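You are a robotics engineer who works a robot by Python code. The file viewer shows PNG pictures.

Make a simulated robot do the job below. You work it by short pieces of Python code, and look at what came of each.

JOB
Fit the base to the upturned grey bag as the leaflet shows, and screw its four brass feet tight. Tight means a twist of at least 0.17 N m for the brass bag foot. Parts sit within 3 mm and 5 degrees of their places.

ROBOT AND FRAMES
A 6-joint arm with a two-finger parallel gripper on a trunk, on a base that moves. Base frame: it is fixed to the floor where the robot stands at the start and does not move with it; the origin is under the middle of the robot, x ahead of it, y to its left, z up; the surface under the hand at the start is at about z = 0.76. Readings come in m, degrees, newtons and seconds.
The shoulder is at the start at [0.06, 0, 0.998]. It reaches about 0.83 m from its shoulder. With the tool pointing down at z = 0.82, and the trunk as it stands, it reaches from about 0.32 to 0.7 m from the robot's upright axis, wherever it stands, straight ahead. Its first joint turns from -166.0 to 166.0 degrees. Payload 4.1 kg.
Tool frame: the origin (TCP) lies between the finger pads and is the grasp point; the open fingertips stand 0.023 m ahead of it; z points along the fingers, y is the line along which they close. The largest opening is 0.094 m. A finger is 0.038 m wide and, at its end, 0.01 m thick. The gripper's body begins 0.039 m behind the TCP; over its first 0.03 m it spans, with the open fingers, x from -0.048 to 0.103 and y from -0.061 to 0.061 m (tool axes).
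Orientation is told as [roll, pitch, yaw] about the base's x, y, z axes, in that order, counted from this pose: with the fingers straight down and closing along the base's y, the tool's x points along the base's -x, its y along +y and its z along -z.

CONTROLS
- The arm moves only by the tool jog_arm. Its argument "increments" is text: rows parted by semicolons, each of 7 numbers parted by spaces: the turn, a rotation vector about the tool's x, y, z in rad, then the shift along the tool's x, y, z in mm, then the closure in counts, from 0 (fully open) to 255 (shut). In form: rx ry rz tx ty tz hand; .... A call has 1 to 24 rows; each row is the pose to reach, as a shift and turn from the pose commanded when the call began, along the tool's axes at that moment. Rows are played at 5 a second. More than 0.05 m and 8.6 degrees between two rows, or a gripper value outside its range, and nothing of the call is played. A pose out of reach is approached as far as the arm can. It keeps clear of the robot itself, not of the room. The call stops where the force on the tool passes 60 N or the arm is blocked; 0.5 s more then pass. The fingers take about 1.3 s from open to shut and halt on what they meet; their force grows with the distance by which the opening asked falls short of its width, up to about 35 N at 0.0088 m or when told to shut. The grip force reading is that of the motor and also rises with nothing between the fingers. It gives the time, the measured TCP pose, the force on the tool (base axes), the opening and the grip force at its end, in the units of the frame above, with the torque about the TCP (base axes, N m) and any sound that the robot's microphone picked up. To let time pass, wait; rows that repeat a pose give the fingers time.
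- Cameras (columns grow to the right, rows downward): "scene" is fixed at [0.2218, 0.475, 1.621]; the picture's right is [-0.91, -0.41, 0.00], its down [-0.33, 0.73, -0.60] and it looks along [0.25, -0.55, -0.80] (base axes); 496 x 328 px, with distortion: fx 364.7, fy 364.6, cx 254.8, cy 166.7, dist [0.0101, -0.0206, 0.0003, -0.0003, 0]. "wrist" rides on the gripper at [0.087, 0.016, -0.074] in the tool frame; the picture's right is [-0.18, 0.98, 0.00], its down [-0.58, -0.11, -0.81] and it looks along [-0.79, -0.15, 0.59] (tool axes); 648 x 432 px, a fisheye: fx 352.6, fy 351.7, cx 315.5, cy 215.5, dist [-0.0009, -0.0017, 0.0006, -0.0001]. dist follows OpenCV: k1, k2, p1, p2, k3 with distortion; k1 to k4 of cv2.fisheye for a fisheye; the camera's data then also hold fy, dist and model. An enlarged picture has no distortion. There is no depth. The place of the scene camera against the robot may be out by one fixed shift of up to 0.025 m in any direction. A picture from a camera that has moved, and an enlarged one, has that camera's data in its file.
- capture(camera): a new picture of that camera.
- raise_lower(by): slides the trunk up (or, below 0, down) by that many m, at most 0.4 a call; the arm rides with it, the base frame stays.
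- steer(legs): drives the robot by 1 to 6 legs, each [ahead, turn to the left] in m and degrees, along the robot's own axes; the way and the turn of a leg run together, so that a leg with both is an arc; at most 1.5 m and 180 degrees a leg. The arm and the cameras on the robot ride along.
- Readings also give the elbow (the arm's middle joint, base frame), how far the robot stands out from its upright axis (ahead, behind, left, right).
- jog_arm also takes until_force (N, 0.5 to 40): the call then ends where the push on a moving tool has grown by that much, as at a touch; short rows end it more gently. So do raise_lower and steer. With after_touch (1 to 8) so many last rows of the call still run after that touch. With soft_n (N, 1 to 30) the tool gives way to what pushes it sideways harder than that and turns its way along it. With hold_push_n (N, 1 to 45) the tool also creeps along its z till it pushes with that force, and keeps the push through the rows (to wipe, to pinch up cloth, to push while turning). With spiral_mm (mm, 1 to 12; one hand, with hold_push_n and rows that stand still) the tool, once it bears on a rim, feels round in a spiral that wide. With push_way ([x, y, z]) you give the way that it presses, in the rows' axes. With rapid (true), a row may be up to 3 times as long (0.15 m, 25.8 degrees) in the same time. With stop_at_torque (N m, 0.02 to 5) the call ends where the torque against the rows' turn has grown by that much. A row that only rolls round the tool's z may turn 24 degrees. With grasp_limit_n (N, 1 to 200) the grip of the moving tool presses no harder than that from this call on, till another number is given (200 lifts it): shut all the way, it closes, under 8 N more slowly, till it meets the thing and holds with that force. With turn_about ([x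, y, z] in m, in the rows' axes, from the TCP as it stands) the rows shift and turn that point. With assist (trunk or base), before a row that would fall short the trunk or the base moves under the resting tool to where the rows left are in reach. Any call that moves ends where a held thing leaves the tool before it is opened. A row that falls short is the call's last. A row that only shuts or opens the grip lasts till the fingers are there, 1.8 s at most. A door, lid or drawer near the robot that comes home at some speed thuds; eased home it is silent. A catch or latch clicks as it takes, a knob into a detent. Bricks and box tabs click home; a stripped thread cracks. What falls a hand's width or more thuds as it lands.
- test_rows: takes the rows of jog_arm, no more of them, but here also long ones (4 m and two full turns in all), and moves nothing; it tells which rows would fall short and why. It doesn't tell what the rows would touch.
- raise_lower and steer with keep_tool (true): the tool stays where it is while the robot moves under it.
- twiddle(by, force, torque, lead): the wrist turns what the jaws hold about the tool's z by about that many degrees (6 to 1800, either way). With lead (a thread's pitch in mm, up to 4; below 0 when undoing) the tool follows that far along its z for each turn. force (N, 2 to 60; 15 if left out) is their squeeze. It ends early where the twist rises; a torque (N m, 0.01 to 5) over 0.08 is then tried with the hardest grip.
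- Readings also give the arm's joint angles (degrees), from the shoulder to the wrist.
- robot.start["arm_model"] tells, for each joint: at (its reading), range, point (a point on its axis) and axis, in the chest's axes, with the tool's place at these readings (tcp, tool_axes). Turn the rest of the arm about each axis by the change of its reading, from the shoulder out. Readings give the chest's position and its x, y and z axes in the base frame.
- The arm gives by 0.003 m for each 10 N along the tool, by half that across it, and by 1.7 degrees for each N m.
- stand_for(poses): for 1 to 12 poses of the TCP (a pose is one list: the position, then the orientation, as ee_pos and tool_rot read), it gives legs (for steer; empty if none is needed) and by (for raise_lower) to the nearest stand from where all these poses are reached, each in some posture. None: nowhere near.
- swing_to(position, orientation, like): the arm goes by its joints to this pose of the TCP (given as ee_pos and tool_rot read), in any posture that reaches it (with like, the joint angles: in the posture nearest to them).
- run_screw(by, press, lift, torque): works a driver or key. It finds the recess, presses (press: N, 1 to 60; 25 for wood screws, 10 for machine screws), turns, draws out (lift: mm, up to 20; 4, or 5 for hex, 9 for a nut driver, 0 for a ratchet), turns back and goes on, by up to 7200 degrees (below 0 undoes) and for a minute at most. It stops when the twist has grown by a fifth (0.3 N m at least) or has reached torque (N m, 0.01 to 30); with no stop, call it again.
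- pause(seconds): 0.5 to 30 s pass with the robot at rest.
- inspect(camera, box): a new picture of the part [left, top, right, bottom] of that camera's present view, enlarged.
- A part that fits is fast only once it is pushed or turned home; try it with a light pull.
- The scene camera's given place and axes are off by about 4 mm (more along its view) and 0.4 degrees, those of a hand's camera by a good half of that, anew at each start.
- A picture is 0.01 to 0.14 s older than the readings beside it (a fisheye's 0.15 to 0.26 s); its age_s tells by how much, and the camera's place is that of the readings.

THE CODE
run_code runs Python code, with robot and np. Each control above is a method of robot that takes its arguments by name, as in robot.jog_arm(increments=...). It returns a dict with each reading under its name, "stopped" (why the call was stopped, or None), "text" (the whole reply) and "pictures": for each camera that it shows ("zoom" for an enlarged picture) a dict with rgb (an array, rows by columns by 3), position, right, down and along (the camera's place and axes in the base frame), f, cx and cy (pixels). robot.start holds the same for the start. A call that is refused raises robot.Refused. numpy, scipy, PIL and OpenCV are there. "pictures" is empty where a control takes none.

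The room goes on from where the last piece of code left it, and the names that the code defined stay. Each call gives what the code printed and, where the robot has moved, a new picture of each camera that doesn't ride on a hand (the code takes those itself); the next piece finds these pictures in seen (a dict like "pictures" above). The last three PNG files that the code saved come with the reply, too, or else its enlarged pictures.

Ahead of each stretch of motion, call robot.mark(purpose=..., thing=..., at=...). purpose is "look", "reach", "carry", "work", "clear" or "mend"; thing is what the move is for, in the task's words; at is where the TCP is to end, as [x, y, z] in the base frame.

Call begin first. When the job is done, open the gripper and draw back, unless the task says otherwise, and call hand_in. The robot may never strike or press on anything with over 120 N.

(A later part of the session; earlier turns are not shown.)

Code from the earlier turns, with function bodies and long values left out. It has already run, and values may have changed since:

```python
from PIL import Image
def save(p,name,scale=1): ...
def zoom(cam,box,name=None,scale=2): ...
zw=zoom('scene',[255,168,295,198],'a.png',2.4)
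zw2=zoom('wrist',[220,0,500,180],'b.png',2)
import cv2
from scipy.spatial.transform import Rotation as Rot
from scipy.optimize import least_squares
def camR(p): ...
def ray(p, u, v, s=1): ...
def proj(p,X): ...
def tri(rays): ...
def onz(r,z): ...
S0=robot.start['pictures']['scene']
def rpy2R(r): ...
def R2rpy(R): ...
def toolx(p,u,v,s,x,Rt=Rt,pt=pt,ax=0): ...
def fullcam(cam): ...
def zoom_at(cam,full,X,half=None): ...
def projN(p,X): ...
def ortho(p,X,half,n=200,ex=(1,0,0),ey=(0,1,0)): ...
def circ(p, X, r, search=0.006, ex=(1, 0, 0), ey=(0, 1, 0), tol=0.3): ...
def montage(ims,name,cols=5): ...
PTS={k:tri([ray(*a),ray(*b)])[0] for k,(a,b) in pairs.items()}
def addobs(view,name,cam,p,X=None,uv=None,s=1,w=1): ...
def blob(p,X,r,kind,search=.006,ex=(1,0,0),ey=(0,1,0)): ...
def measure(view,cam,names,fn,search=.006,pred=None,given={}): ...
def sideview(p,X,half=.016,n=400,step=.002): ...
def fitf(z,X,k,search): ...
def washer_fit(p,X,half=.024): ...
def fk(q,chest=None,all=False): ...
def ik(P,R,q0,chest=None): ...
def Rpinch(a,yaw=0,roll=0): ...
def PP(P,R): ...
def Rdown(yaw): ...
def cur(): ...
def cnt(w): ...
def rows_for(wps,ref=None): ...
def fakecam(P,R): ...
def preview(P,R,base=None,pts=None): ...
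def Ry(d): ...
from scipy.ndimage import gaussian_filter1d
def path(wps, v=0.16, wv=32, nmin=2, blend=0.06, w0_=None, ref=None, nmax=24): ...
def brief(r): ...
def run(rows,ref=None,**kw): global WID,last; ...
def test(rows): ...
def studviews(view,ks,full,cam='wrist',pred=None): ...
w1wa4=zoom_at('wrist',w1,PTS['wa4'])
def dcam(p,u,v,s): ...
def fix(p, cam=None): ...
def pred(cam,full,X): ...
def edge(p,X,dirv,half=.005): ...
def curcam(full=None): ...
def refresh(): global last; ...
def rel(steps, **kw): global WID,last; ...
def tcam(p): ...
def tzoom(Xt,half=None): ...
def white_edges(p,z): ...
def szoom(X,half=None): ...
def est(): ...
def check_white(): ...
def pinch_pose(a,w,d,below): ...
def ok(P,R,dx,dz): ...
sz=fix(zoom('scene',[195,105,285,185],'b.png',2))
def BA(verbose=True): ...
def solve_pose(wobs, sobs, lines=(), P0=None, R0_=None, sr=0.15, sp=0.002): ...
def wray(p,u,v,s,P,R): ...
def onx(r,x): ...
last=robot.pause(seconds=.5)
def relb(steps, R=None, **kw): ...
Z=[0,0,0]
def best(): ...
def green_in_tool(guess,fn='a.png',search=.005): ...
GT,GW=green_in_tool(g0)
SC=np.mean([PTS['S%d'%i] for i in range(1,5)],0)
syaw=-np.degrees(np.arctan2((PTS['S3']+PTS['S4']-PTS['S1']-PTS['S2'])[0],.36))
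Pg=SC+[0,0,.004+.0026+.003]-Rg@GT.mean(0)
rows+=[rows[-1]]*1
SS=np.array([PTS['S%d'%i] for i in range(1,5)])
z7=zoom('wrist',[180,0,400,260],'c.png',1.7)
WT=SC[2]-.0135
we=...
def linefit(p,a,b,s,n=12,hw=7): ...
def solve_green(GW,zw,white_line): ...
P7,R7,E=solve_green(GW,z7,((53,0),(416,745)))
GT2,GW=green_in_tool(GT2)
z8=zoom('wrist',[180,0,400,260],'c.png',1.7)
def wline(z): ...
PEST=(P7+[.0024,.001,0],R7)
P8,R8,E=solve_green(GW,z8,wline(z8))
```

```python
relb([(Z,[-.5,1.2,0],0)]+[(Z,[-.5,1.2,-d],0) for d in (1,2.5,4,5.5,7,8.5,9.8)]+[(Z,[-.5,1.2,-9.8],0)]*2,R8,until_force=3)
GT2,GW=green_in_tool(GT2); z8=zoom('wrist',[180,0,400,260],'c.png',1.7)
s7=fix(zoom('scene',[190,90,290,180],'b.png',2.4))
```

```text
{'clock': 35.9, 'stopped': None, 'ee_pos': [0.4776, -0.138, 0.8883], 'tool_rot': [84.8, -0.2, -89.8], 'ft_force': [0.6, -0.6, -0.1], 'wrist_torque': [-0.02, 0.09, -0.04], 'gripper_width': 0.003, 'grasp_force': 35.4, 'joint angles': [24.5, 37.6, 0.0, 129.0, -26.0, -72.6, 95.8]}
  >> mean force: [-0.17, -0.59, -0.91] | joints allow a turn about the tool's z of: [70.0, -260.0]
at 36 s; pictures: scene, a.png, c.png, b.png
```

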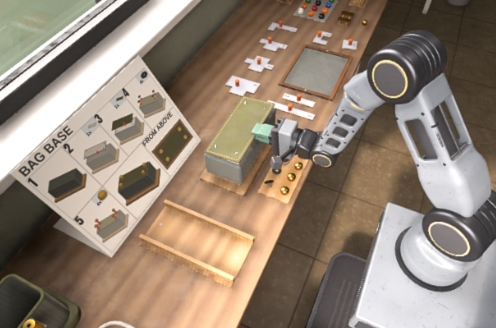

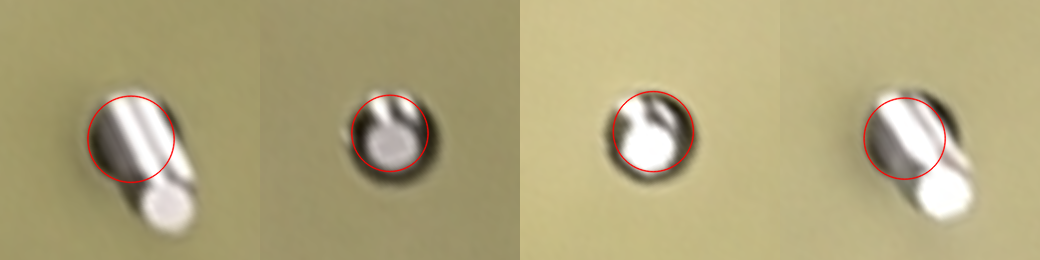

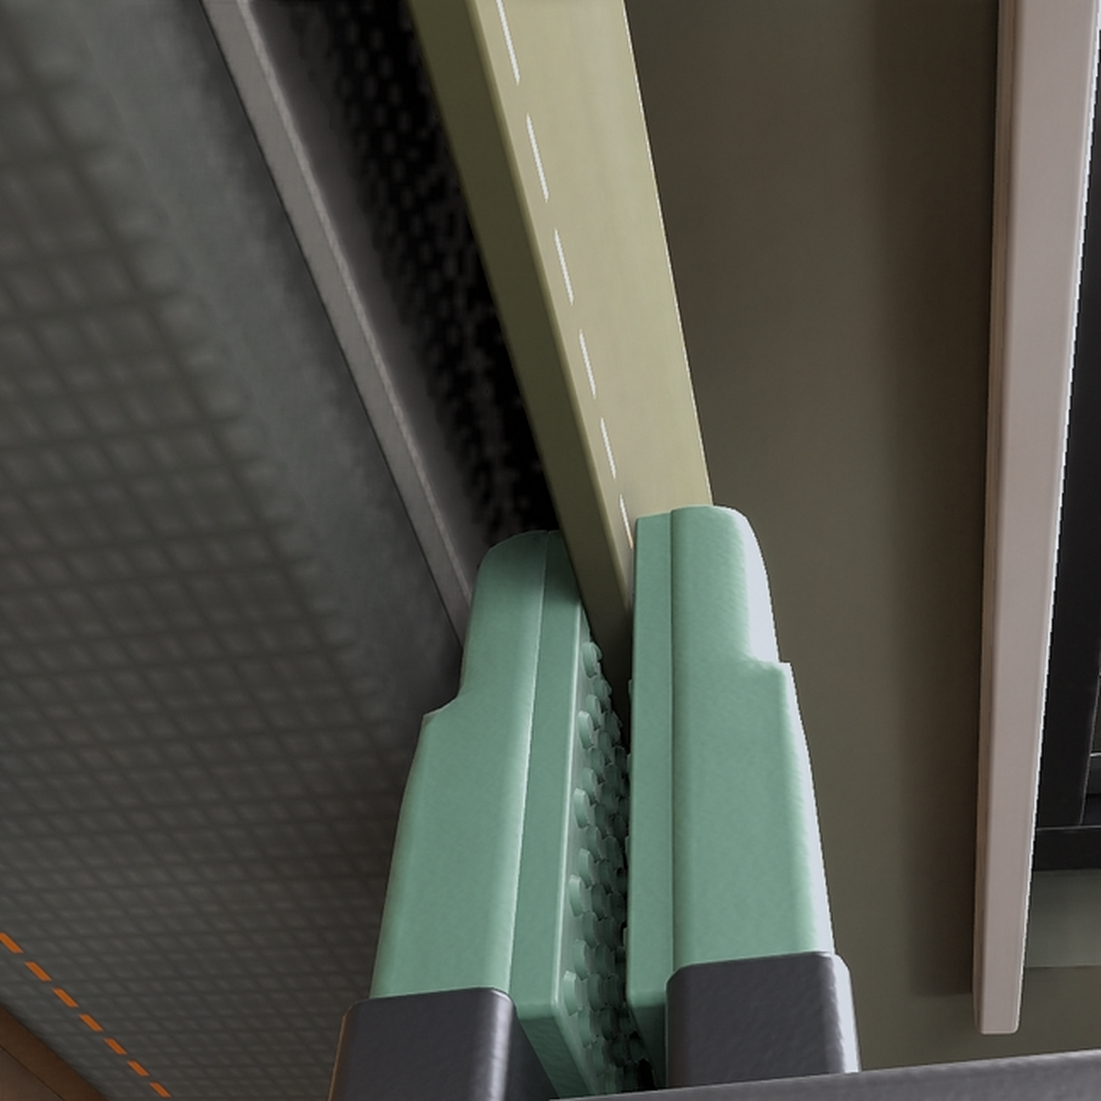

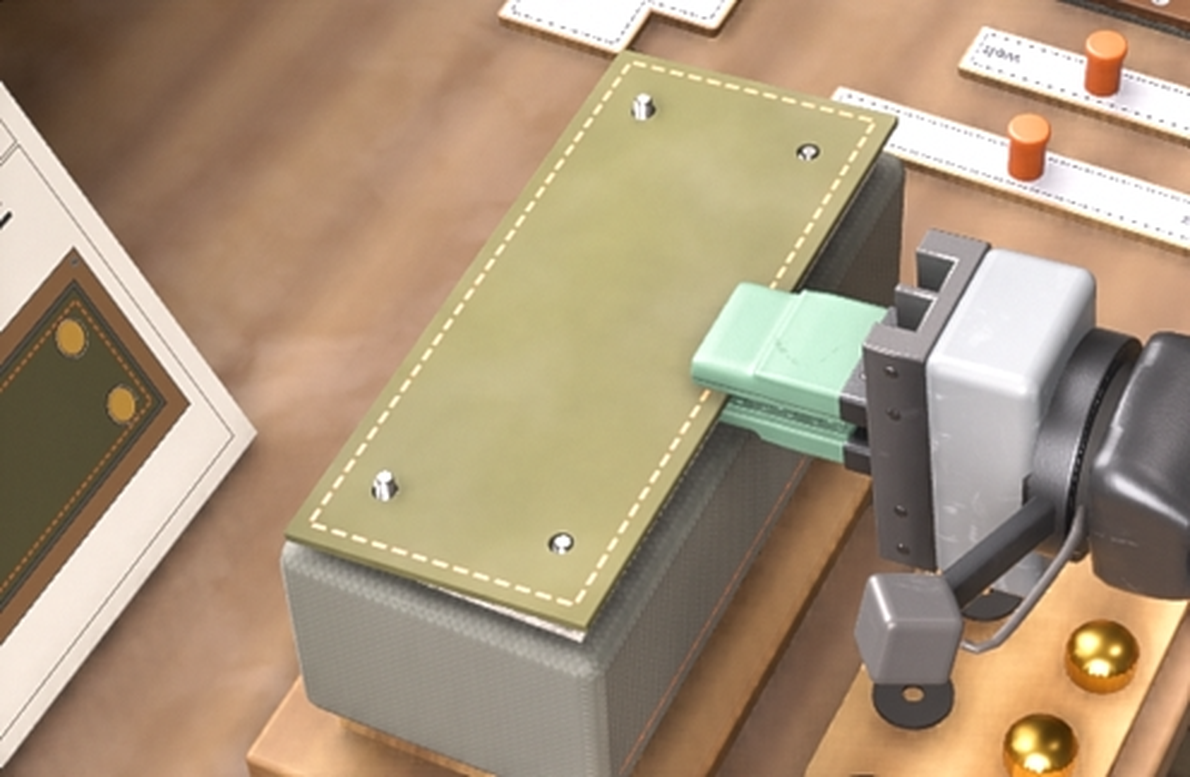

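```python
robot.mark(purpose='clear',thing='green leather base',at=[.44,-.14,.905])
relb([(Z,[0,0,.6],.008),(Z,[0,0,1.6],.008),(Z,[0,0,1.8],.008),(Z,[0,0,1.8],.008)],R8)
if last['gripper_width']>.006:
    relb([(Z,[-3,0,.1],.008),(Z,[-7.5,0,.3],.008),(Z,[-12,0,.6],.008),(Z,[-17,0,1.2],.008),(Z,[-22,0,2],.008)],R8,until_force=8)
z8=zoom('wrist',[180,0,400,260],'c.png',1.2)
s7=fix(zoom('scene',[190,90,290,180],'b.png',2.4))
```

```text
{'clock': 37.5, 'stopped': None, 'ee_pos': [0.478, -0.1374, 0.8891], 'tool_rot': [84.7, -0.2, -89.8], 'ft_force': [0.2, 0.0, -0.9], 'wrist_torque': [0.02, 0.0, 0.0], 'gripper_width': 0.0082, 'grasp_force': 0.1, 'joint angles': [24.5, 37.1, 0.0, 129.1, -26.1, -72.3, 95.9]}
  >> joints allow a turn about the tool's z of: [70.0, -260.0]
{'clock': 38.9, 'stopped': None, 'ee_pos': [0.4555, -0.1377, 0.8923], 'tool_rot': [84.8, -0.2, -89.8], 'ft_force': [-0.9, 0.3, 0.1], 'wrist_torque': [0.02, 0.01, 0.04], 'gripper_width': 0.0081, 'grasp_force': 0.1, 'joint angles': [26.2, 35.4, 0.0, 133.2, -27.5, -74.6, 95.1]}
  >> joints allow a turn about the tool's z of: [70.0, -260.0]
at 39 s; pictures: scene, c.png, b.png
```

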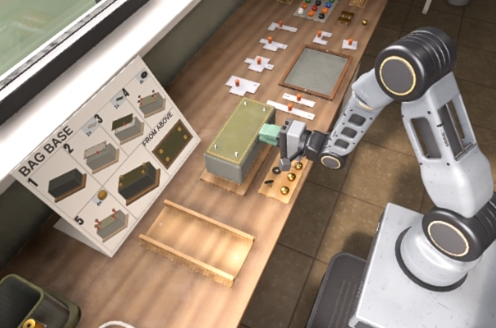

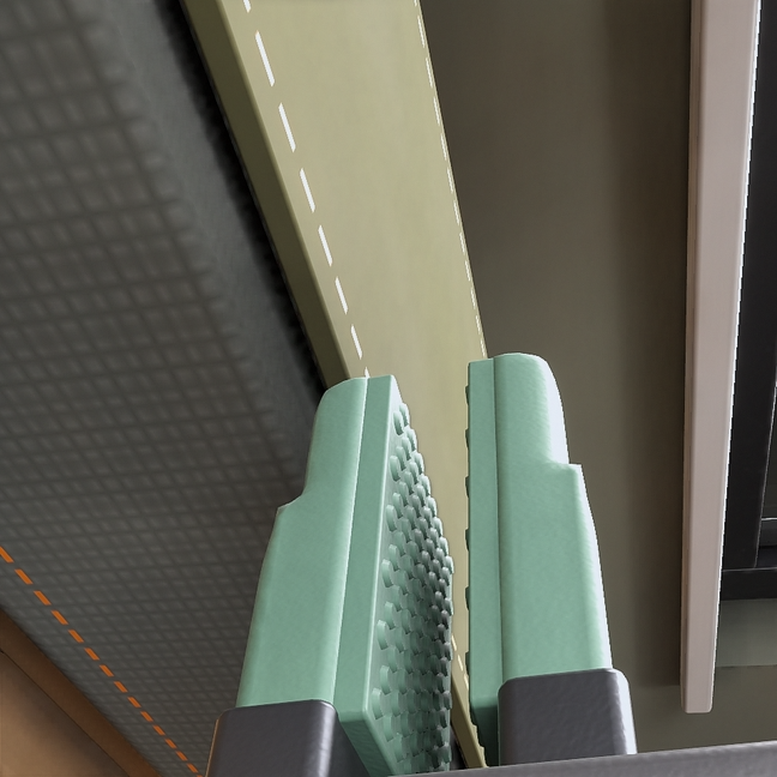

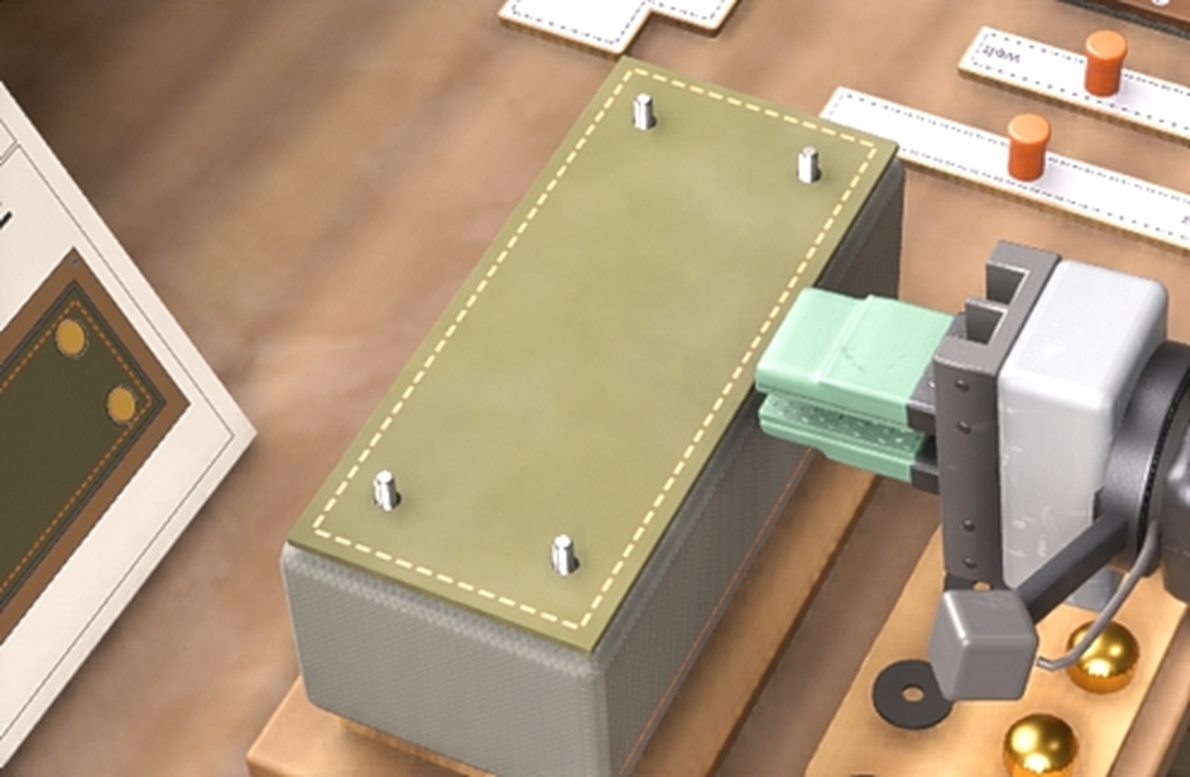

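```python
GZ=WT+.003
def dashes(im,s):
    f=im.astype(np.float32)[...,0]; k=int(.004/s)|1; th=cv2.morphologyEx(cv2.GaussianBlur(f,(0,0),1),cv2.MORPH_TOPHAT,np.ones((k,k)))
    n,lab,stt,cen=cv2.connectedComponentsWithStats((th>22).astype(np.uint8)); out=[]
    for i in range(1,n):
        w,h=stt[i,2]*s,stt[i,3]*s
        if .0035<max(w,h)<.007 and min(w,h)<.0028:
            m=lab==i; m&=th>.5*th[m].max(); yy,xx=np.nonzero(m); out.append((xx.mean(),yy.mean(),max(w,h)))
    return np.array(out).reshape(-1,3)
DM=[];ims=[]
for cx in(.515,.565):
  for cy in(-.215,-.165,-.115,-.065):
    X=np.array([cx,cy,GZ]); z=szoom(X); half=.045;n=600;s=2*half/(n-1); im=ortho(z,X,half,n).copy()
    for u,v,l in dashes(im,s):
        D=X+[u*s-half,-(v*s-half),0]
        e=np.abs(D-SC)[:2]
        if abs(e[0]-.0458)<.002 and e[1]<.112 or abs(e[1]-.111)<.002 and e[0]<.047: DM.append(D); cv2.circle(im,(int(u),int(v)),4,(255,0,0),-1)
    ims.append(cv2.resize(im,(300,300)))
montage(ims,'a.png',4)
DM=np.array(DM); U=[]
for d in DM:
    if not any(np.linalg.norm(d-u)<.002 for u in U): U.append(np.median(DM[np.linalg.norm(DM-d,axis=1)<.002],0))
DM=np.array(U); print(len(DM)); L=DM[DM[:,0]>.584]; print(np.diff(np.sort(L[:,1]))*1000)
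def hand_pts(P,R,w):
    T=[[sx*.019,sy*(w/2+.014),z] for sx in(-1,1) for sy in(-1,1) for z in(.023,-.01)]+[[x,sy*.05,z] for x in(-.048,.026) for sy in(-1,1) for z in(-.039,-.09)]+[[x,y,-.05] for x in(.07,.105) for y in(-.005,.035)]
    return P+np.array(T)@R.T
def clear_bag(X):
    lo=np.array([.484,-.26,.76]);hi=np.array([.595,-.017,.886]); return np.linalg.norm(np.maximum(0,np.maximum(lo-X,X-hi)),axis=1).min()
qa=np.array(last['joint angles'])
for Ps,a in [(None,0),([.43,-.14,.92],20),([.42,-.14,.93],30),([.44,-.14,.95],25)]:
  qs=qa if Ps is None else ik(np.array(Ps),Rpinch(a),qa)[0]
  for Pe in [[.42,-.21,.87],[.40,-.2,.87],[.38,-.2,.88],[.40,-.2,.92]]:
    qe,e=ik(np.array(Pe),Rdown(0),[25,20,0,110,0,50,-25]); cl=[];lo=[]
    for t in np.linspace(0,1,21):
        X=hand_pts(*fk(qs+(qe-qs)*t),.036 if Ps else .008); cl.append(clear_bag(X)); lo.append(X[:,2].min())
    print(Ps,a,qs,Pe,qe,'bag clearance %.3f lowest %.3f'%(min(cl),min(lo)))
```

```text
86
[7.139  7.019  7.2729 7.0583 7.1115 7.2284 7.1226 7.0418 7.1662 7.2774 7.0568 7.1005 7.1334 7.0894 7.1364 7.14   7.0682 7.0795 7.0939 7.2196 7.0887 7.0686
 7.1772 7.1033 7.1796 7.0818 7.0893 7.1041 7.1521]
None 0 [ 26.2  35.4   0.  133.2 -27.5 -74.6  95.1] [0.42, -0.21, 0.87] [ 26.5  31.7   0.  100.2   0.   48.1 -26.5] bag clearance 0.000 lowest 0.800
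None 0 [ 26.2  35.4   0.  133.2 -27.5 -74.6  95.1] [0.4, -0.2, 0.87] [ 26.5  28.4   0.  105.7   0.   45.9 -26.5] bag clearance 0.000 lowest 0.802
None 0 [ 26.2  35.4   0.  133.2 -27.5 -74.6  95.1] [0.38, -0.2, 0.88] [ 27.7  24.7   0.  109.7  -0.   45.6 -27.7] bag clearance 0.000 lowest 0.808
None 0 [ 26.2  35.4   0.  133.2 -27.5 -74.6  95.1] [0.4, -0.2, 0.92] [ 26.5  23.2   0.  103.8  -0.   53.  -26.5] bag clearance 0.000 lowest 0.821
[0.43, -0.14, 0.92] 20 [ 27.9  19.8   0.  138.4 -34.3 -51.2 102.9] [0.42, -0.21, 0.87] [ 26.5  31.7   0.  100.2   0.   48.1 -26.5] bag clearance 0.000 lowest 0.829
[0.43, -0.14, 0.92] 20 [ 27.9  19.8   0.  138.4 -34.3 -51.2 102.9] [0.4, -0.2, 0.87] [ 26.5  28.4   0.  105.7   0.   45.9 -26.5] bag clearance 0.005 lowest 0.830
[0.43, -0.14, 0.92] 20 [ 27.9  19.8   0.  138.4 -34.3 -51.2 102.9] [0.38, -0.2, 0.88] [ 27.7  24.7   0.  109.7  -0.   45.6 -27.7] bag clearance 0.013 lowest 0.835
[0.43, -0.14, 0.92] 20 [ 27.9  19.8   0.  138.4 -34.3 -51.2 102.9] [0.4, -0.2, 0.92] [ 26.5  23.2   0.  103.8  -0.   53.  -26.5] bag clearance 0.007 lowest 0.850
[0.42, -0.14, 0.93] 30 [ 27.6  12.9   0.  137.8 -43.4 -35.8 112.8] [0.42, -0.21, 0.87] [ 26.5  31.7   0.  100.2   0.   48.1 -26.5] bag clearance 0.009 lowest 0.840
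[0.42, -0.14, 0.93] 30 [ 27.6  12.9   0.  137.8 -43.4 -35.8 112.8] [0.4, -0.2, 0.87] [ 26.5  28.4   0.  105.7   0.   45.9 -26.5] bag clearance 0.019 lowest 0.840
[0.42, -0.14, 0.93] 30 [ 27.6  12.9   0.  137.8 -43.4 -35.8 112.8] [0.38, -0.2, 0.88] [ 27.7  24.7   0.  109.7  -0.   45.6 -27.7] bag clearance 0.028 lowest 0.847
[0.42, -0.14, 0.93] 30 [ 27.6  12.9   0.  137.8 -43.4 -35.8 112.8] [0.4, -0.2, 0.92] [ 26.5  23.2   0.  103.8  -0.   53.  -26.5] bag clearance 0.026 lowest 0.870
[0.44, -0.14, 0.95] 25 [ 26.5  13.3   0.  135.5 -40.5 -38.5 111.9] [0.42, -0.21, 0.87] [ 26.5  31.7   0.  100.2   0.   48.1 -26.5] bag clearance 0.000 lowest 0.842
[0.44, -0.14, 0.95] 25 [ 26.5  13.3   0.  135.5 -40.5 -38.5 111.9] [0.4, -0.2, 0.87] [ 26.5  28.4   0.  105.7   0.   45.9 -26.5] bag clearance 0.009 lowest 0.842
[0.44, -0.14, 0.95] 25 [ 26.5  13.3   0.  135.5 -40.5 -38.5 111.9] [0.38, -0.2, 0.88] [ 27.7  24.7   0.  109.7  -0.   45.6 -27.7] bag clearance 0.021 lowest 0.849
[0.44, -0.14, 0.95] 25 [ 26.5  13.3   0.  135.5 -40.5 -38.5 111.9] [0.4, -0.2, 0.92] [ 26.5  23.2   0.  103.8  -0.   53.  -26.5] bag clearance 0.022 lowest 0.878
at 39 s; pictures: a.png
```

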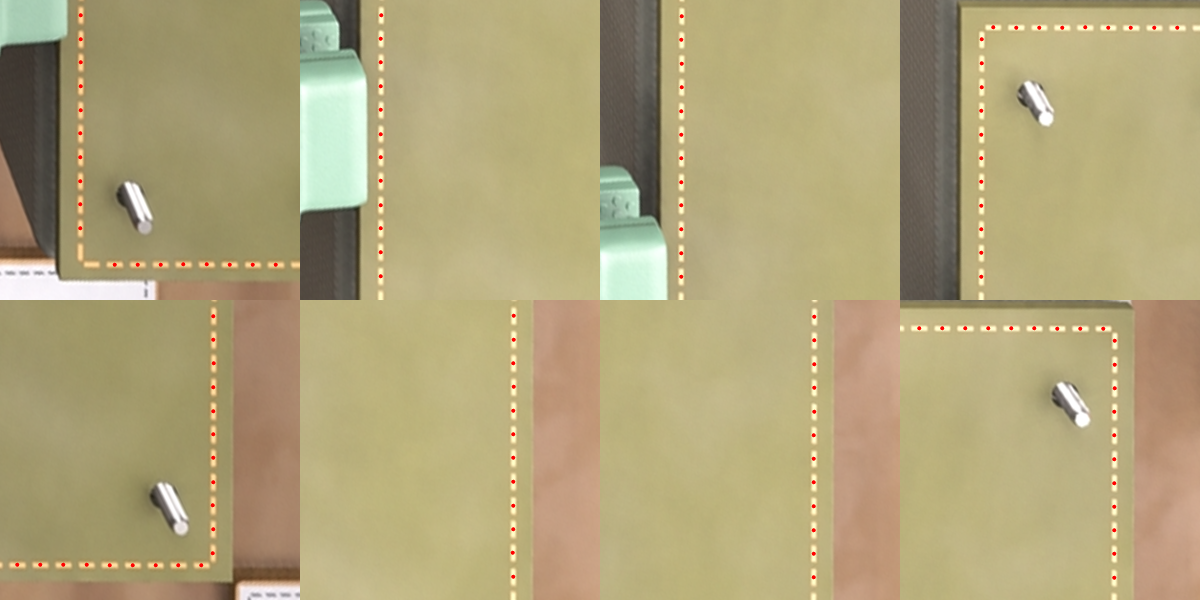

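```python
robot.mark(purpose='reach',thing='first washer',at=[float(PTS['wa1'][0]),float(PTS['wa1'][1]),.797])
rows=path([([.415,-.145,.935],Rpinch(35),.038)]); print(test(rows)); run(rows)
qs=np.array(last['joint angles']); Pe=[.39,-.2,.885]; qe,e=ik(np.array(Pe),Rdown(0),[25,20,0,110,0,50,-25])
cl=min(clear_bag(hand_pts(*fk(qs+(qe-qs)*t),.038)) for t in np.linspace(0,1,31)); print(qe,cl)
if cl>.028:
    last=robot.swing_to(position=Pe,orientation=[0.,0.,0.],like=[float(v) for v in qe]); brief(last)
    X=PTS['wa1']
    rows=path([([X[0]-.002,X[1],.84],Rdown(0),.038),([X[0],X[1],.812],Rdown(0),.038)],v=.09); run(rows+[rows[-1]]*2); est()
    save(fullcam('wrist'),'a.png',1.5)
    P,R=best(); zt=tzoom(R.T@(X-P),70); save(zt,'b.png',1.5); print(1000*R.T@(X-P))
```

```text
every row is in reach
{'clock': 40.7, 'stopped': None, 'ee_pos': [0.4145, -0.1444, 0.9345], 'tool_rot': [55.0, -0.2, -90.2], 'ft_force': [-0.4, -0.4, 0.3], 'wrist_torque': [0.0, 0.01, -0.01], 'gripper_width': 0.0382, 'grasp_force': 0.1, 'joint angles': [27.9, 10.4, 0.0, 136.3, -52.5, -28.6, 122.2]}
  >> joints allow a turn about the tool's z of: [50.0, -290.0]
[ 27.1  25.4   0.  107.4   0.   47.1 -27.1] 0.031117484402386927
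{'clock': 44.1, 'stopped': None, 'ee_pos': [0.3908, -0.1996, 0.8849], 'tool_rot': [0.1, 0.0, 0.1], 'ft_force': [0.9, -0.6, 0.3], 'wrist_torque': [0.02, 0.05, 0.0], 'gripper_width': 0.0382, 'grasp_force': 0.0, 'joint angles': [27.0, 25.4, 0.0, 107.4, 0.1, 47.3, -27.3]}
{'clock': 45.8, 'stopped': None, 'ee_pos': [0.4167, -0.2131, 0.8109], 'tool_rot': [0.1, 0.0, 0.0], 'ft_force': [-1.0, 0.1, 0.7], 'wrist_torque': [0.0, -0.02, 0.02], 'gripper_width': 0.0382, 'grasp_force': 0.0, 'joint angles': [26.8, 38.4, 0.0, 100.8, 0.1, 40.8, -27.0]}
  >> mean force: [-0.11, 0.18, -0.43] | joints allow a turn about the tool's z of: [200.0, -140.0]
cam [ 0.4191 -0.2129  0.8113] [0.06 0.02 0.07] fk [ 0.4192 -0.2118  0.8121] [ 0.06 -0.03  0.12] ee [ 0.4167 -0.2131  0.8109]
[-1.6026 -0.0955 33.1328]
at 46 s; pictures: scene, a.png, b.png
```

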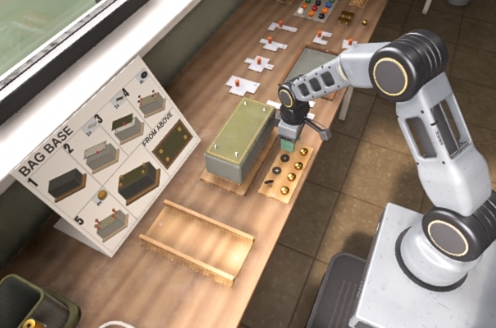

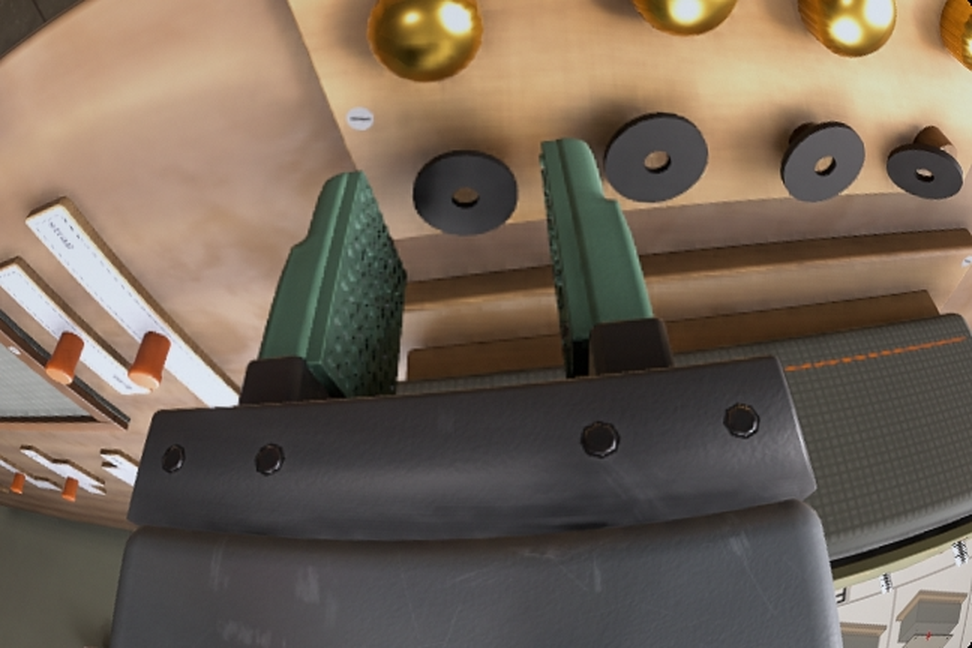

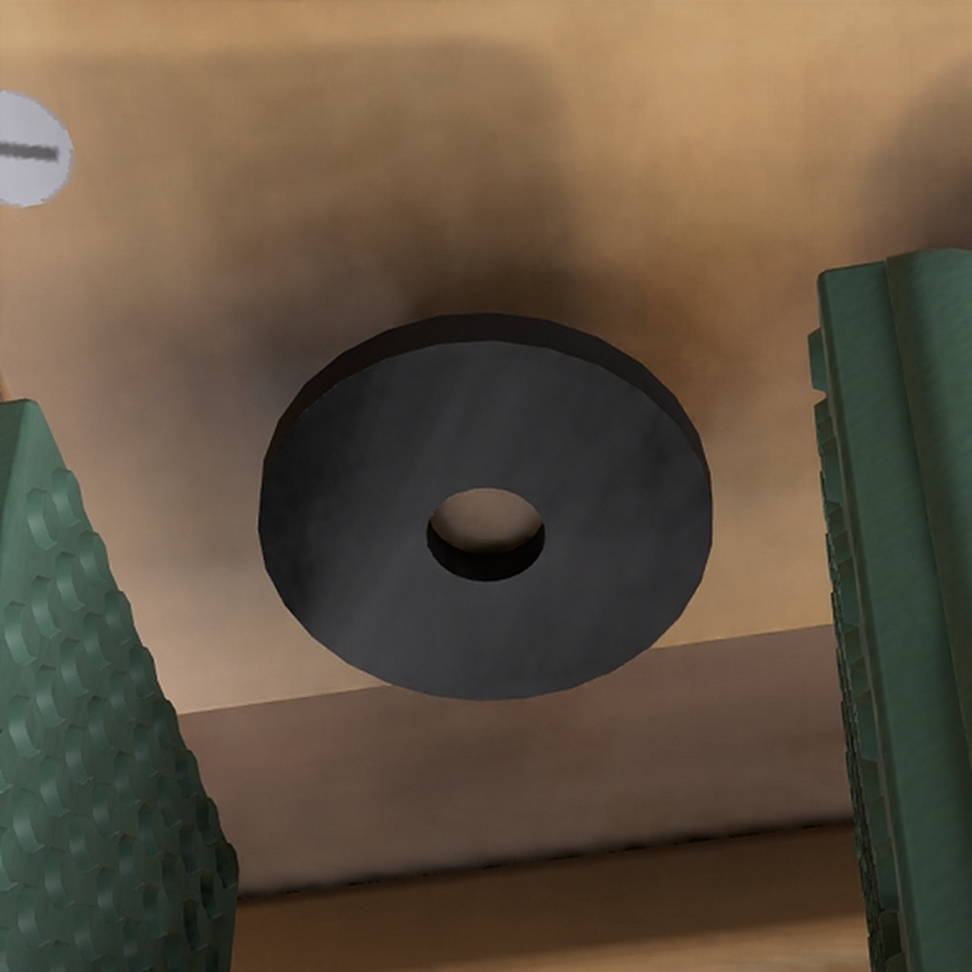

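```python
TH=np.linspace(0,2*np.pi,120,endpoint=False); NN=np.c_[np.cos(TH),np.sin(TH)]
def rev_pts(c,n,prof):
    n=np.array(n,float);n/=np.linalg.norm(n); a=np.cross(n,[0,1,0.]); a/=np.linalg.norm(a); b=np.cross(n,a); ring=np.outer(np.cos(TH),a)+np.outer(np.sin(TH),b)
    return np.concatenate([c+h*n+r*ring for r,h in prof])
def sil_edges(p,M,hw,keep=None,sign=0):
    uv=projN(p,M); hull=cv2.convexHull(uv.astype(np.float32),returnPoints=False)[:,0]; H=uv[hull]; ctr=H.mean(0); out=[]; t=np.linspace(-hw,hw,81); img=p['rgb'].astype(np.float32)
    tang=np.roll(H,-1,0)-np.roll(H,1,0)
    for i,q,d in zip(hull,H,tang):
        if keep is not None and not keep(M[i]): continue
        d=d/np.linalg.norm(d); n=np.array([d[1],-d[0]]); n*=np.sign(n@(q-ctr))
        if not(hw<q[0]<img.shape[1]-hw and hw<q[1]<img.shape[0]-hw): continue
        g=(q+t[None,:,None]*n+np.linspace(-1.5,1.5,4)[:,None,None]*d).astype(np.float32); pr=np.sqrt(np.maximum(cv2.remap(img,g[...,0],g[...,1],cv2.INTER_CUBIC).mean(0),0)+8)
        gr=gaussian_filter1d(pr,max(1,.7/(t[1]-t[0])),axis=0,order=1); m=np.linalg.norm(gr,axis=1)
        if sign: m=m*(sign*gr.sum(1)>0)
        out.append(q+t[m.argmax()]*n)
    return np.array(out)
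def sil_res(p,M,E):
    h=(projN(p,M)@NN.T).max(0); return (E@NN.T-h).max(1)
def fit_sil(ps,model,x0,prior=None,hws=(.003,.0012,.0006),keep=None,sign=0,fn=None):
    # model(x) -> list of point sets, one for each picture
    x=np.array(x0,float)
    for hw in hws:
        Ms=model(x); sc=[p['f']/((M.mean(0)-p['position'])@p['along']) for p,M in zip(ps,Ms)]
        Es=[sil_edges(p,M,max(2,hw*s),keep,sign) for p,M,s in zip(ps,Ms,sc)]
        f=lambda x:np.concatenate([sil_res(p,M,E)/s/.0001 for p,M,E,s in zip(ps,model(x),Es,sc)]+([prior(x)] if prior else []))
        sol=least_squares(f,x,loss='cauchy',f_scale=hw/.0005,x_scale='jac'); x=sol.x
    ims=[]
    for p,M,E in zip(ps,model(x),Es):
        uv=projN(p,M); c=uv.mean(0); h=np.ptp(uv,axis=0).max()*.7; k=200/h; A=np.array([[k,0,200-k*c[0]],[0,k,200-k*c[1]]]); im=cv2.warpAffine(p['rgb'],A,(400,400),flags=cv2.INTER_CUBIC)
        cv2.polylines(im,[cv2.convexHull((((uv-c)*k+200)*16).astype(np.int32))],True,(255,0,0),1,cv2.LINE_AA,4)
        for e in E: cv2.circle(im,tuple(((e-c)*k+200).round().astype(int).tolist()),1,(0,255,255),-1)
        ims.append(im)
    if fn: montage(ims,fn,3)
    return x,np.median(abs(sol.fun))*.1
def wprof(r,t): return [(r,-t/2),(r,t/2)]
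P,R=curcam(); ks=['wa1','wa2','wa3']; T=[R.T@(PTS[k]-P) for k in ks]; ps=[tzoom(t,60) for t in T]; up=R.T@[0,0,1.]
x,e=fit_sil(ps,lambda x:[rev_pts(t+x[:3]+np.cross([0,0,x[5]],t),up,wprof(x[3],x[4])) for t in T],[0,0,0,.0135,.003,0],sign=1,fn='a.png'); print(1000*x,e,'washer 1 in tool',1000*(T[0]+x[:3]))
WR,WTH=x[3],x[4]; T1=T[0]+x[:3]
# leaning washer, from three views
Pn=P-R@x[:3]; Rn=R@Rot.from_rotvec([0,0,-x[5]]).as_matrix()
def wcam(p,P,R):
    q=tcam(p); M=R@camR(q); q['position']=P+R@q['position']; q['right'],q['down'],q['along']=M.T; return q
v6=wcam(tzoom(R.T@(PTS['wa4']-P),50),Pn,Rn)
ps=[fix(zw),fix(w1wa4),fix(zw2),v6]
x4,e=fit_sil(ps,lambda x:[rev_pts(x[:3],[x[3],x[4],1],wprof(WR,WTH))]*4,[.4255,-.0695,.777,.3,-.8],sign=1,fn='b.png',hws=(.004,.002,.001,.0007))
N4=np.array([x4[3],x4[4],1]);N4/=np.linalg.norm(N4); C4=x4[:3]; print(x4,e,N4,'tilt',np.degrees(np.arccos(N4[2])),'azimuth',np.degrees(np.arctan2(N4[1],N4[0])))
v6feet=wcam(zoom('wrist',[235,0,335,70]),Pn,Rn)
```

```text
[-1.2233 -0.1957 -0.3115 13.4641  2.5715 -1.4811] 0.029518136029954137 washer 1 in tool [-1.6319 -0.3751 32.9971]
[ 0.4254 -0.0696  0.7757  0.5612 -0.6667] 0.18487363500878062 [ 0.4231 -0.5026  0.7539] tilt 41.069470664146486 azimuth -49.91166598668793
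at 46 s; pictures: a.png, b.png
```

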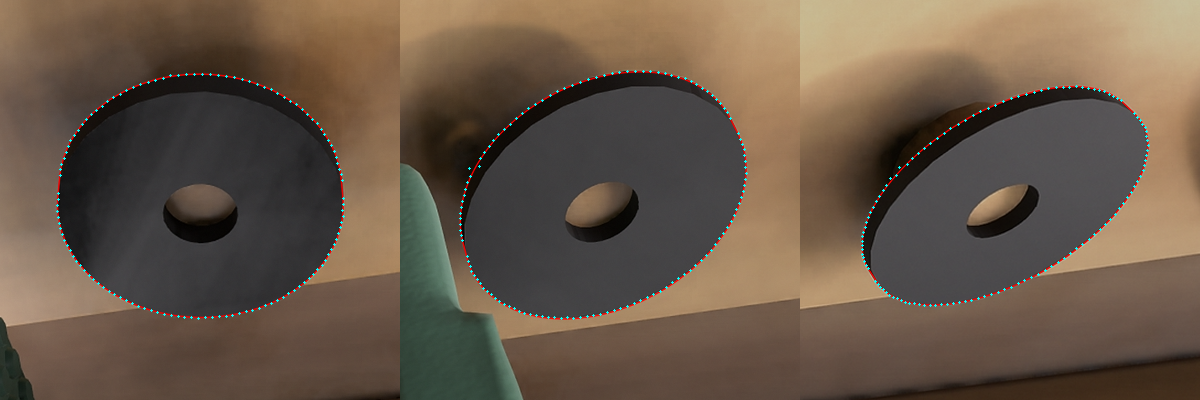

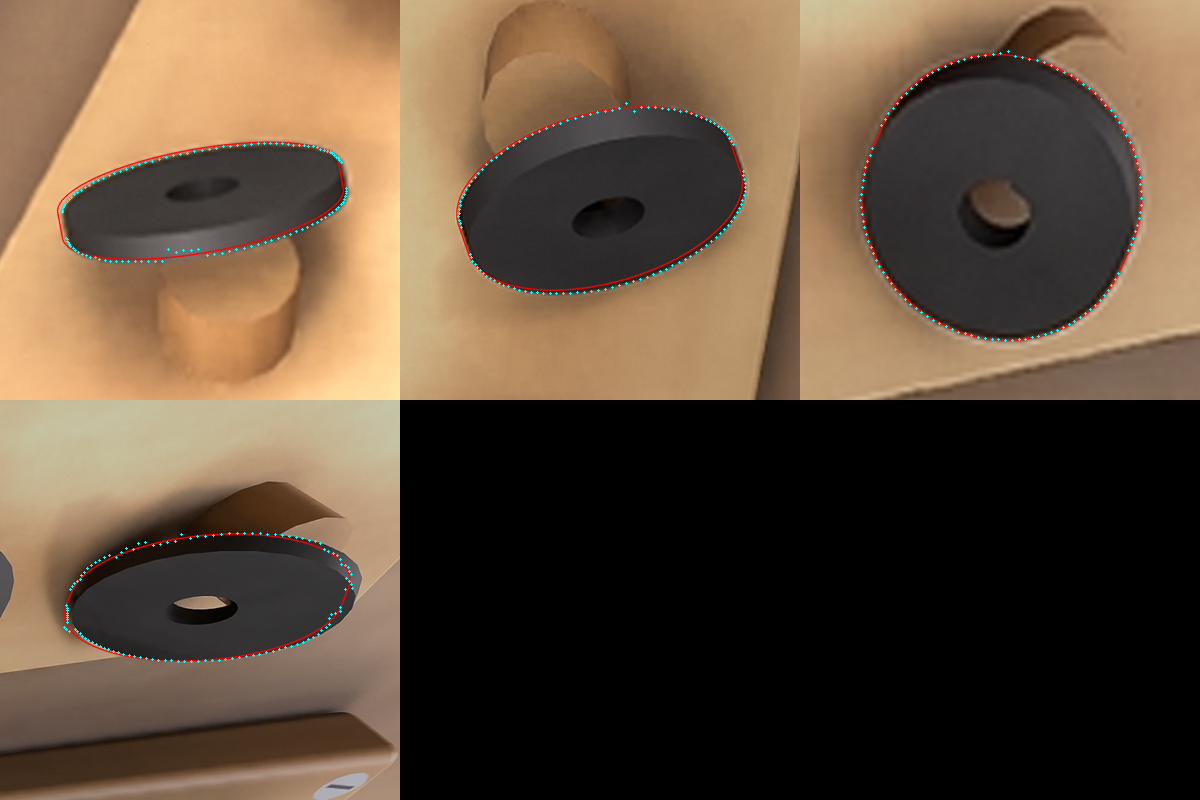

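```python
WR,WTH=.01347,.00255
def washer_in_tool(guess,fn='a.png',free=False,n0=(0,0),held=True):
    p=tzoom(guess,75); keep=(lambda m:abs(m[1]-guess[1])<.0105) if held else None
    pr=lambda x:np.r_[(x[3:5]-n0)/(1 if free else .004)]
    x,e=fit_sil([p],lambda x:[rev_pts(x[:3],[x[3],x[4],-1],wprof(WR,WTH))],np.r_[guess,n0],prior=pr,keep=keep,sign=1,fn=fn)
    print('washer in tool',(1000*x[:3]).round(2),'tilt',np.degrees(np.arctan(x[3:5])).round(1),'err',round(e,3)); return x,p
def grip_down(T,zt,w,limit):
    d=1000*(T-np.array([0,0,zt]))
    r=rel([(Z,[d[0]*a,d[1]*a,d[2]*b],w) for a,b in [(.7,.2),(1,.5),(1,.8),(1,1)]],until_force=5)
    if r['stopped'] is None: r=rel([(Z,Z,0)],grasp_limit_n=limit)
    return r
grip_down(T1,.0195,.038,12)
x,p=washer_in_tool(np.array([0,0,.0195])); save(p,'b.png',1.3)
```

```text
{'clock': 47.1, 'stopped': None, 'ee_pos': [0.4212, -0.2139, 0.799], 'tool_rot': [0.1, 0.0, 0.0], 'ft_force': [0.1, 0.2, -0.3], 'wrist_torque': [0.02, 0.01, -0.03], 'gripper_width': 0.0382, 'grasp_force': 0.1, 'joint angles': [26.8, 40.4, 0.0, 100.0, 0.1, 39.6, -27.0]}
  >> joints allow a turn about the tool's z of: [200.0, -140.0]
{'clock': 48.6, 'stopped': None, 'ee_pos': [0.421, -0.214, 0.7987], 'tool_rot': [0.0, 0.0, 0.0], 'ft_force': [0.2, 0.0, -0.1], 'wrist_torque': [0.02, -0.04, 0.0], 'gripper_width': 0.0266, 'grasp_force': 10.0, 'joint angles': [26.9, 40.5, 0.0, 100.0, 0.1, 39.6, -27.0]}
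  >> mean force: [0.2, -0.21, 0.16] | joints allow a turn about the tool's z of: [200.0, -140.0]
washer in tool [ 3.44 -0.07 17.11] tilt [-0.1 -3.2] err 0.05
at 49 s; pictures: scene, a.png, b.png
```

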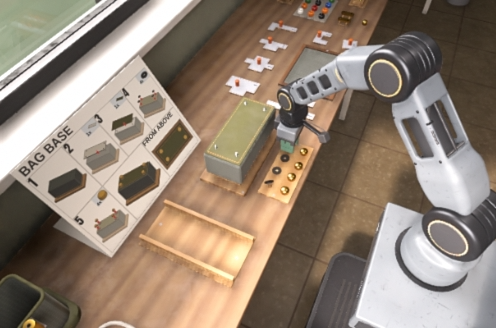

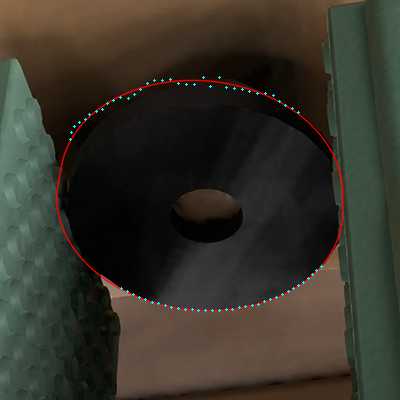

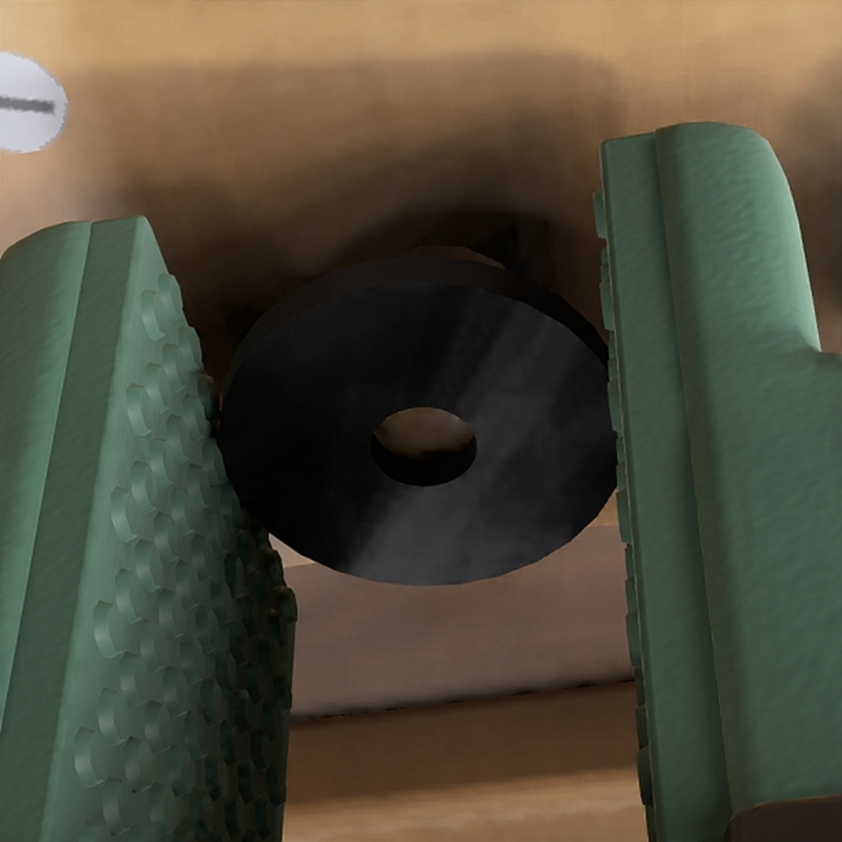

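```python
def carry_to(k,z,off=(0,0),yaw=0):
    P,R=cur(); S=PTS[k]; E=np.array([S[0]+off[0],S[1]+off[1],z]); Rr=Rdown(yaw)
    a=np.array([max(P[0],.415),P[1]+(E[1]-P[1])*.08,.865]); b=np.array([.455,P[1]+(E[1]-P[1])*.45,.937]); c=np.array([E[0]-.012,E[1]-(E[1]-P[1])*.04,.939])
    wps=[(a,Rr,0),(b,Rr,0),(c,Rr,0),(E,Rr,0)]
    if P[0]<.40: wps=[(P+[0,0,.025],R,0)]+wps
    rows=path(wps,v=.15,blend=.05,w0_=0,nmax=22)
    print('clear',min(clear_bag(hand_pts(p_,r_,.027)) for p_,r_,_ in rows[:-3]),test(rows))
    return run(rows+[rows[-1]]*2)
def locate(fn='c.png'):
    # hand pose from the base's stitches
    z=zoom('wrist',[110,20,510,290]); P0,R0_=curcam(); t=tcam(z); P,R=P0,R0_
    for it in range(2):
        q=wcam(z,P,R); X=P+R@[0,0,0]; X=np.array([X[0],X[1],GZ]); half=.09;n=1100;s=2*half/(n-1); im=ortho(q,X,half,n).copy(); obs=[];offs=[]
        for u,v,l in dashes(im,s):
            D=X+[u*s-half,-(v*s-half),0]; j=np.linalg.norm(DM-D,axis=1).argmin()
            if np.linalg.norm(DM[j]-D)<(.0035 if it==0 else .0008) and l>.0042:
                d=R.T@(D-q['position']); obs.append((d/np.linalg.norm(d),DM[j])); cv2.circle(im,(int(u),int(v)),5,(255,0,0),-1)
        def f(x):
            Pp=P0+x[:3]; Rr=Rot.from_rotvec(x[3:]).as_matrix()@R0_; o=Pp+Rr@t['position']
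            return np.r_[np.concatenate([np.cross(D-o,Rr@d) for d,D in obs])/.00012,x[:3]/.002,x[3:]/np.radians(.15)]
        sol=least_squares(f,np.zeros(6),x_scale=.001,loss='soft_l1'); x=sol.x; P=P0+x[:3]; R=Rot.from_rotvec(x[3:]).as_matrix()@R0_
    print('stitches',len(obs),'shift',(1000*x[:3]).round(2),np.degrees(x[3:]).round(2),'rms mm %.3f'%(.12*np.sqrt(np.mean(sol.fun[:-6]**2))),'pose',P,R2rpy(R).round(2))
    if fn: montage([cv2.resize(im,(648,648)),z['rgb']],fn)
    return P,R
robot.mark(purpose='carry',thing='first washer',at=[float(PTS['S1'][0]),float(PTS['S1'][1]),.899])
carry_to('S1',.924,off=(.001,0))
P,R=locate(); x,p=washer_in_tool(np.array([.001,0,.0195])); 
St=R.T@(PTS['S1']-P); print('stud in tool',1000*St,'washer - stud',1000*(P+R@x[:3]-PTS['S1']))
p=tzoom(St,60); im=p['rgb'].copy(); cv2.polylines(im,[(projN(p,rev_pts(St,R.T@[0,0,1.],[(.002,0)]))*16).astype(np.int32)],True,(255,0,0),1,cv2.LINE_AA,4); Image.fromarray(im).resize((972,972)).save('b.png')
```

```text
clear 0.014995164596059596 every row is in reach
{'clock': 51.5, 'stopped': None, 'ee_pos': [0.5691, -0.2268, 0.9237], 'tool_rot': [0.1, 0.0, 0.0], 'ft_force': [0.8, 1.1, 0.2], 'wrist_torque': [-0.02, 0.01, -0.01], 'gripper_width': 0.0266, 'grasp_force': 9.9, 'joint angles': [21.7, 55.3, 0.0, 48.6, 0.1, 76.2, -21.8]}
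  >> mean force: [-0.03, -0.03, -0.66] | joints allow a turn about the tool's z of: [190.0, -150.0]
stitches 19 shift [ 0.18 -0.94 -0.08] [-0.03  0.01  0.05] rms mm 0.034 pose [ 0.5685 -0.2294  0.9218] [0.02 0.01 0.02]
washer in tool [ 0.78 -0.02 19.66] tilt [ 0.  -0.1] err 0.03
stud in tool [-0.9338  1.0031 36.915 ] washer - stud [-1.7158 -1.0244 17.257 ]
at 52 s; pictures: scene, c.png, a.png, b.png
```

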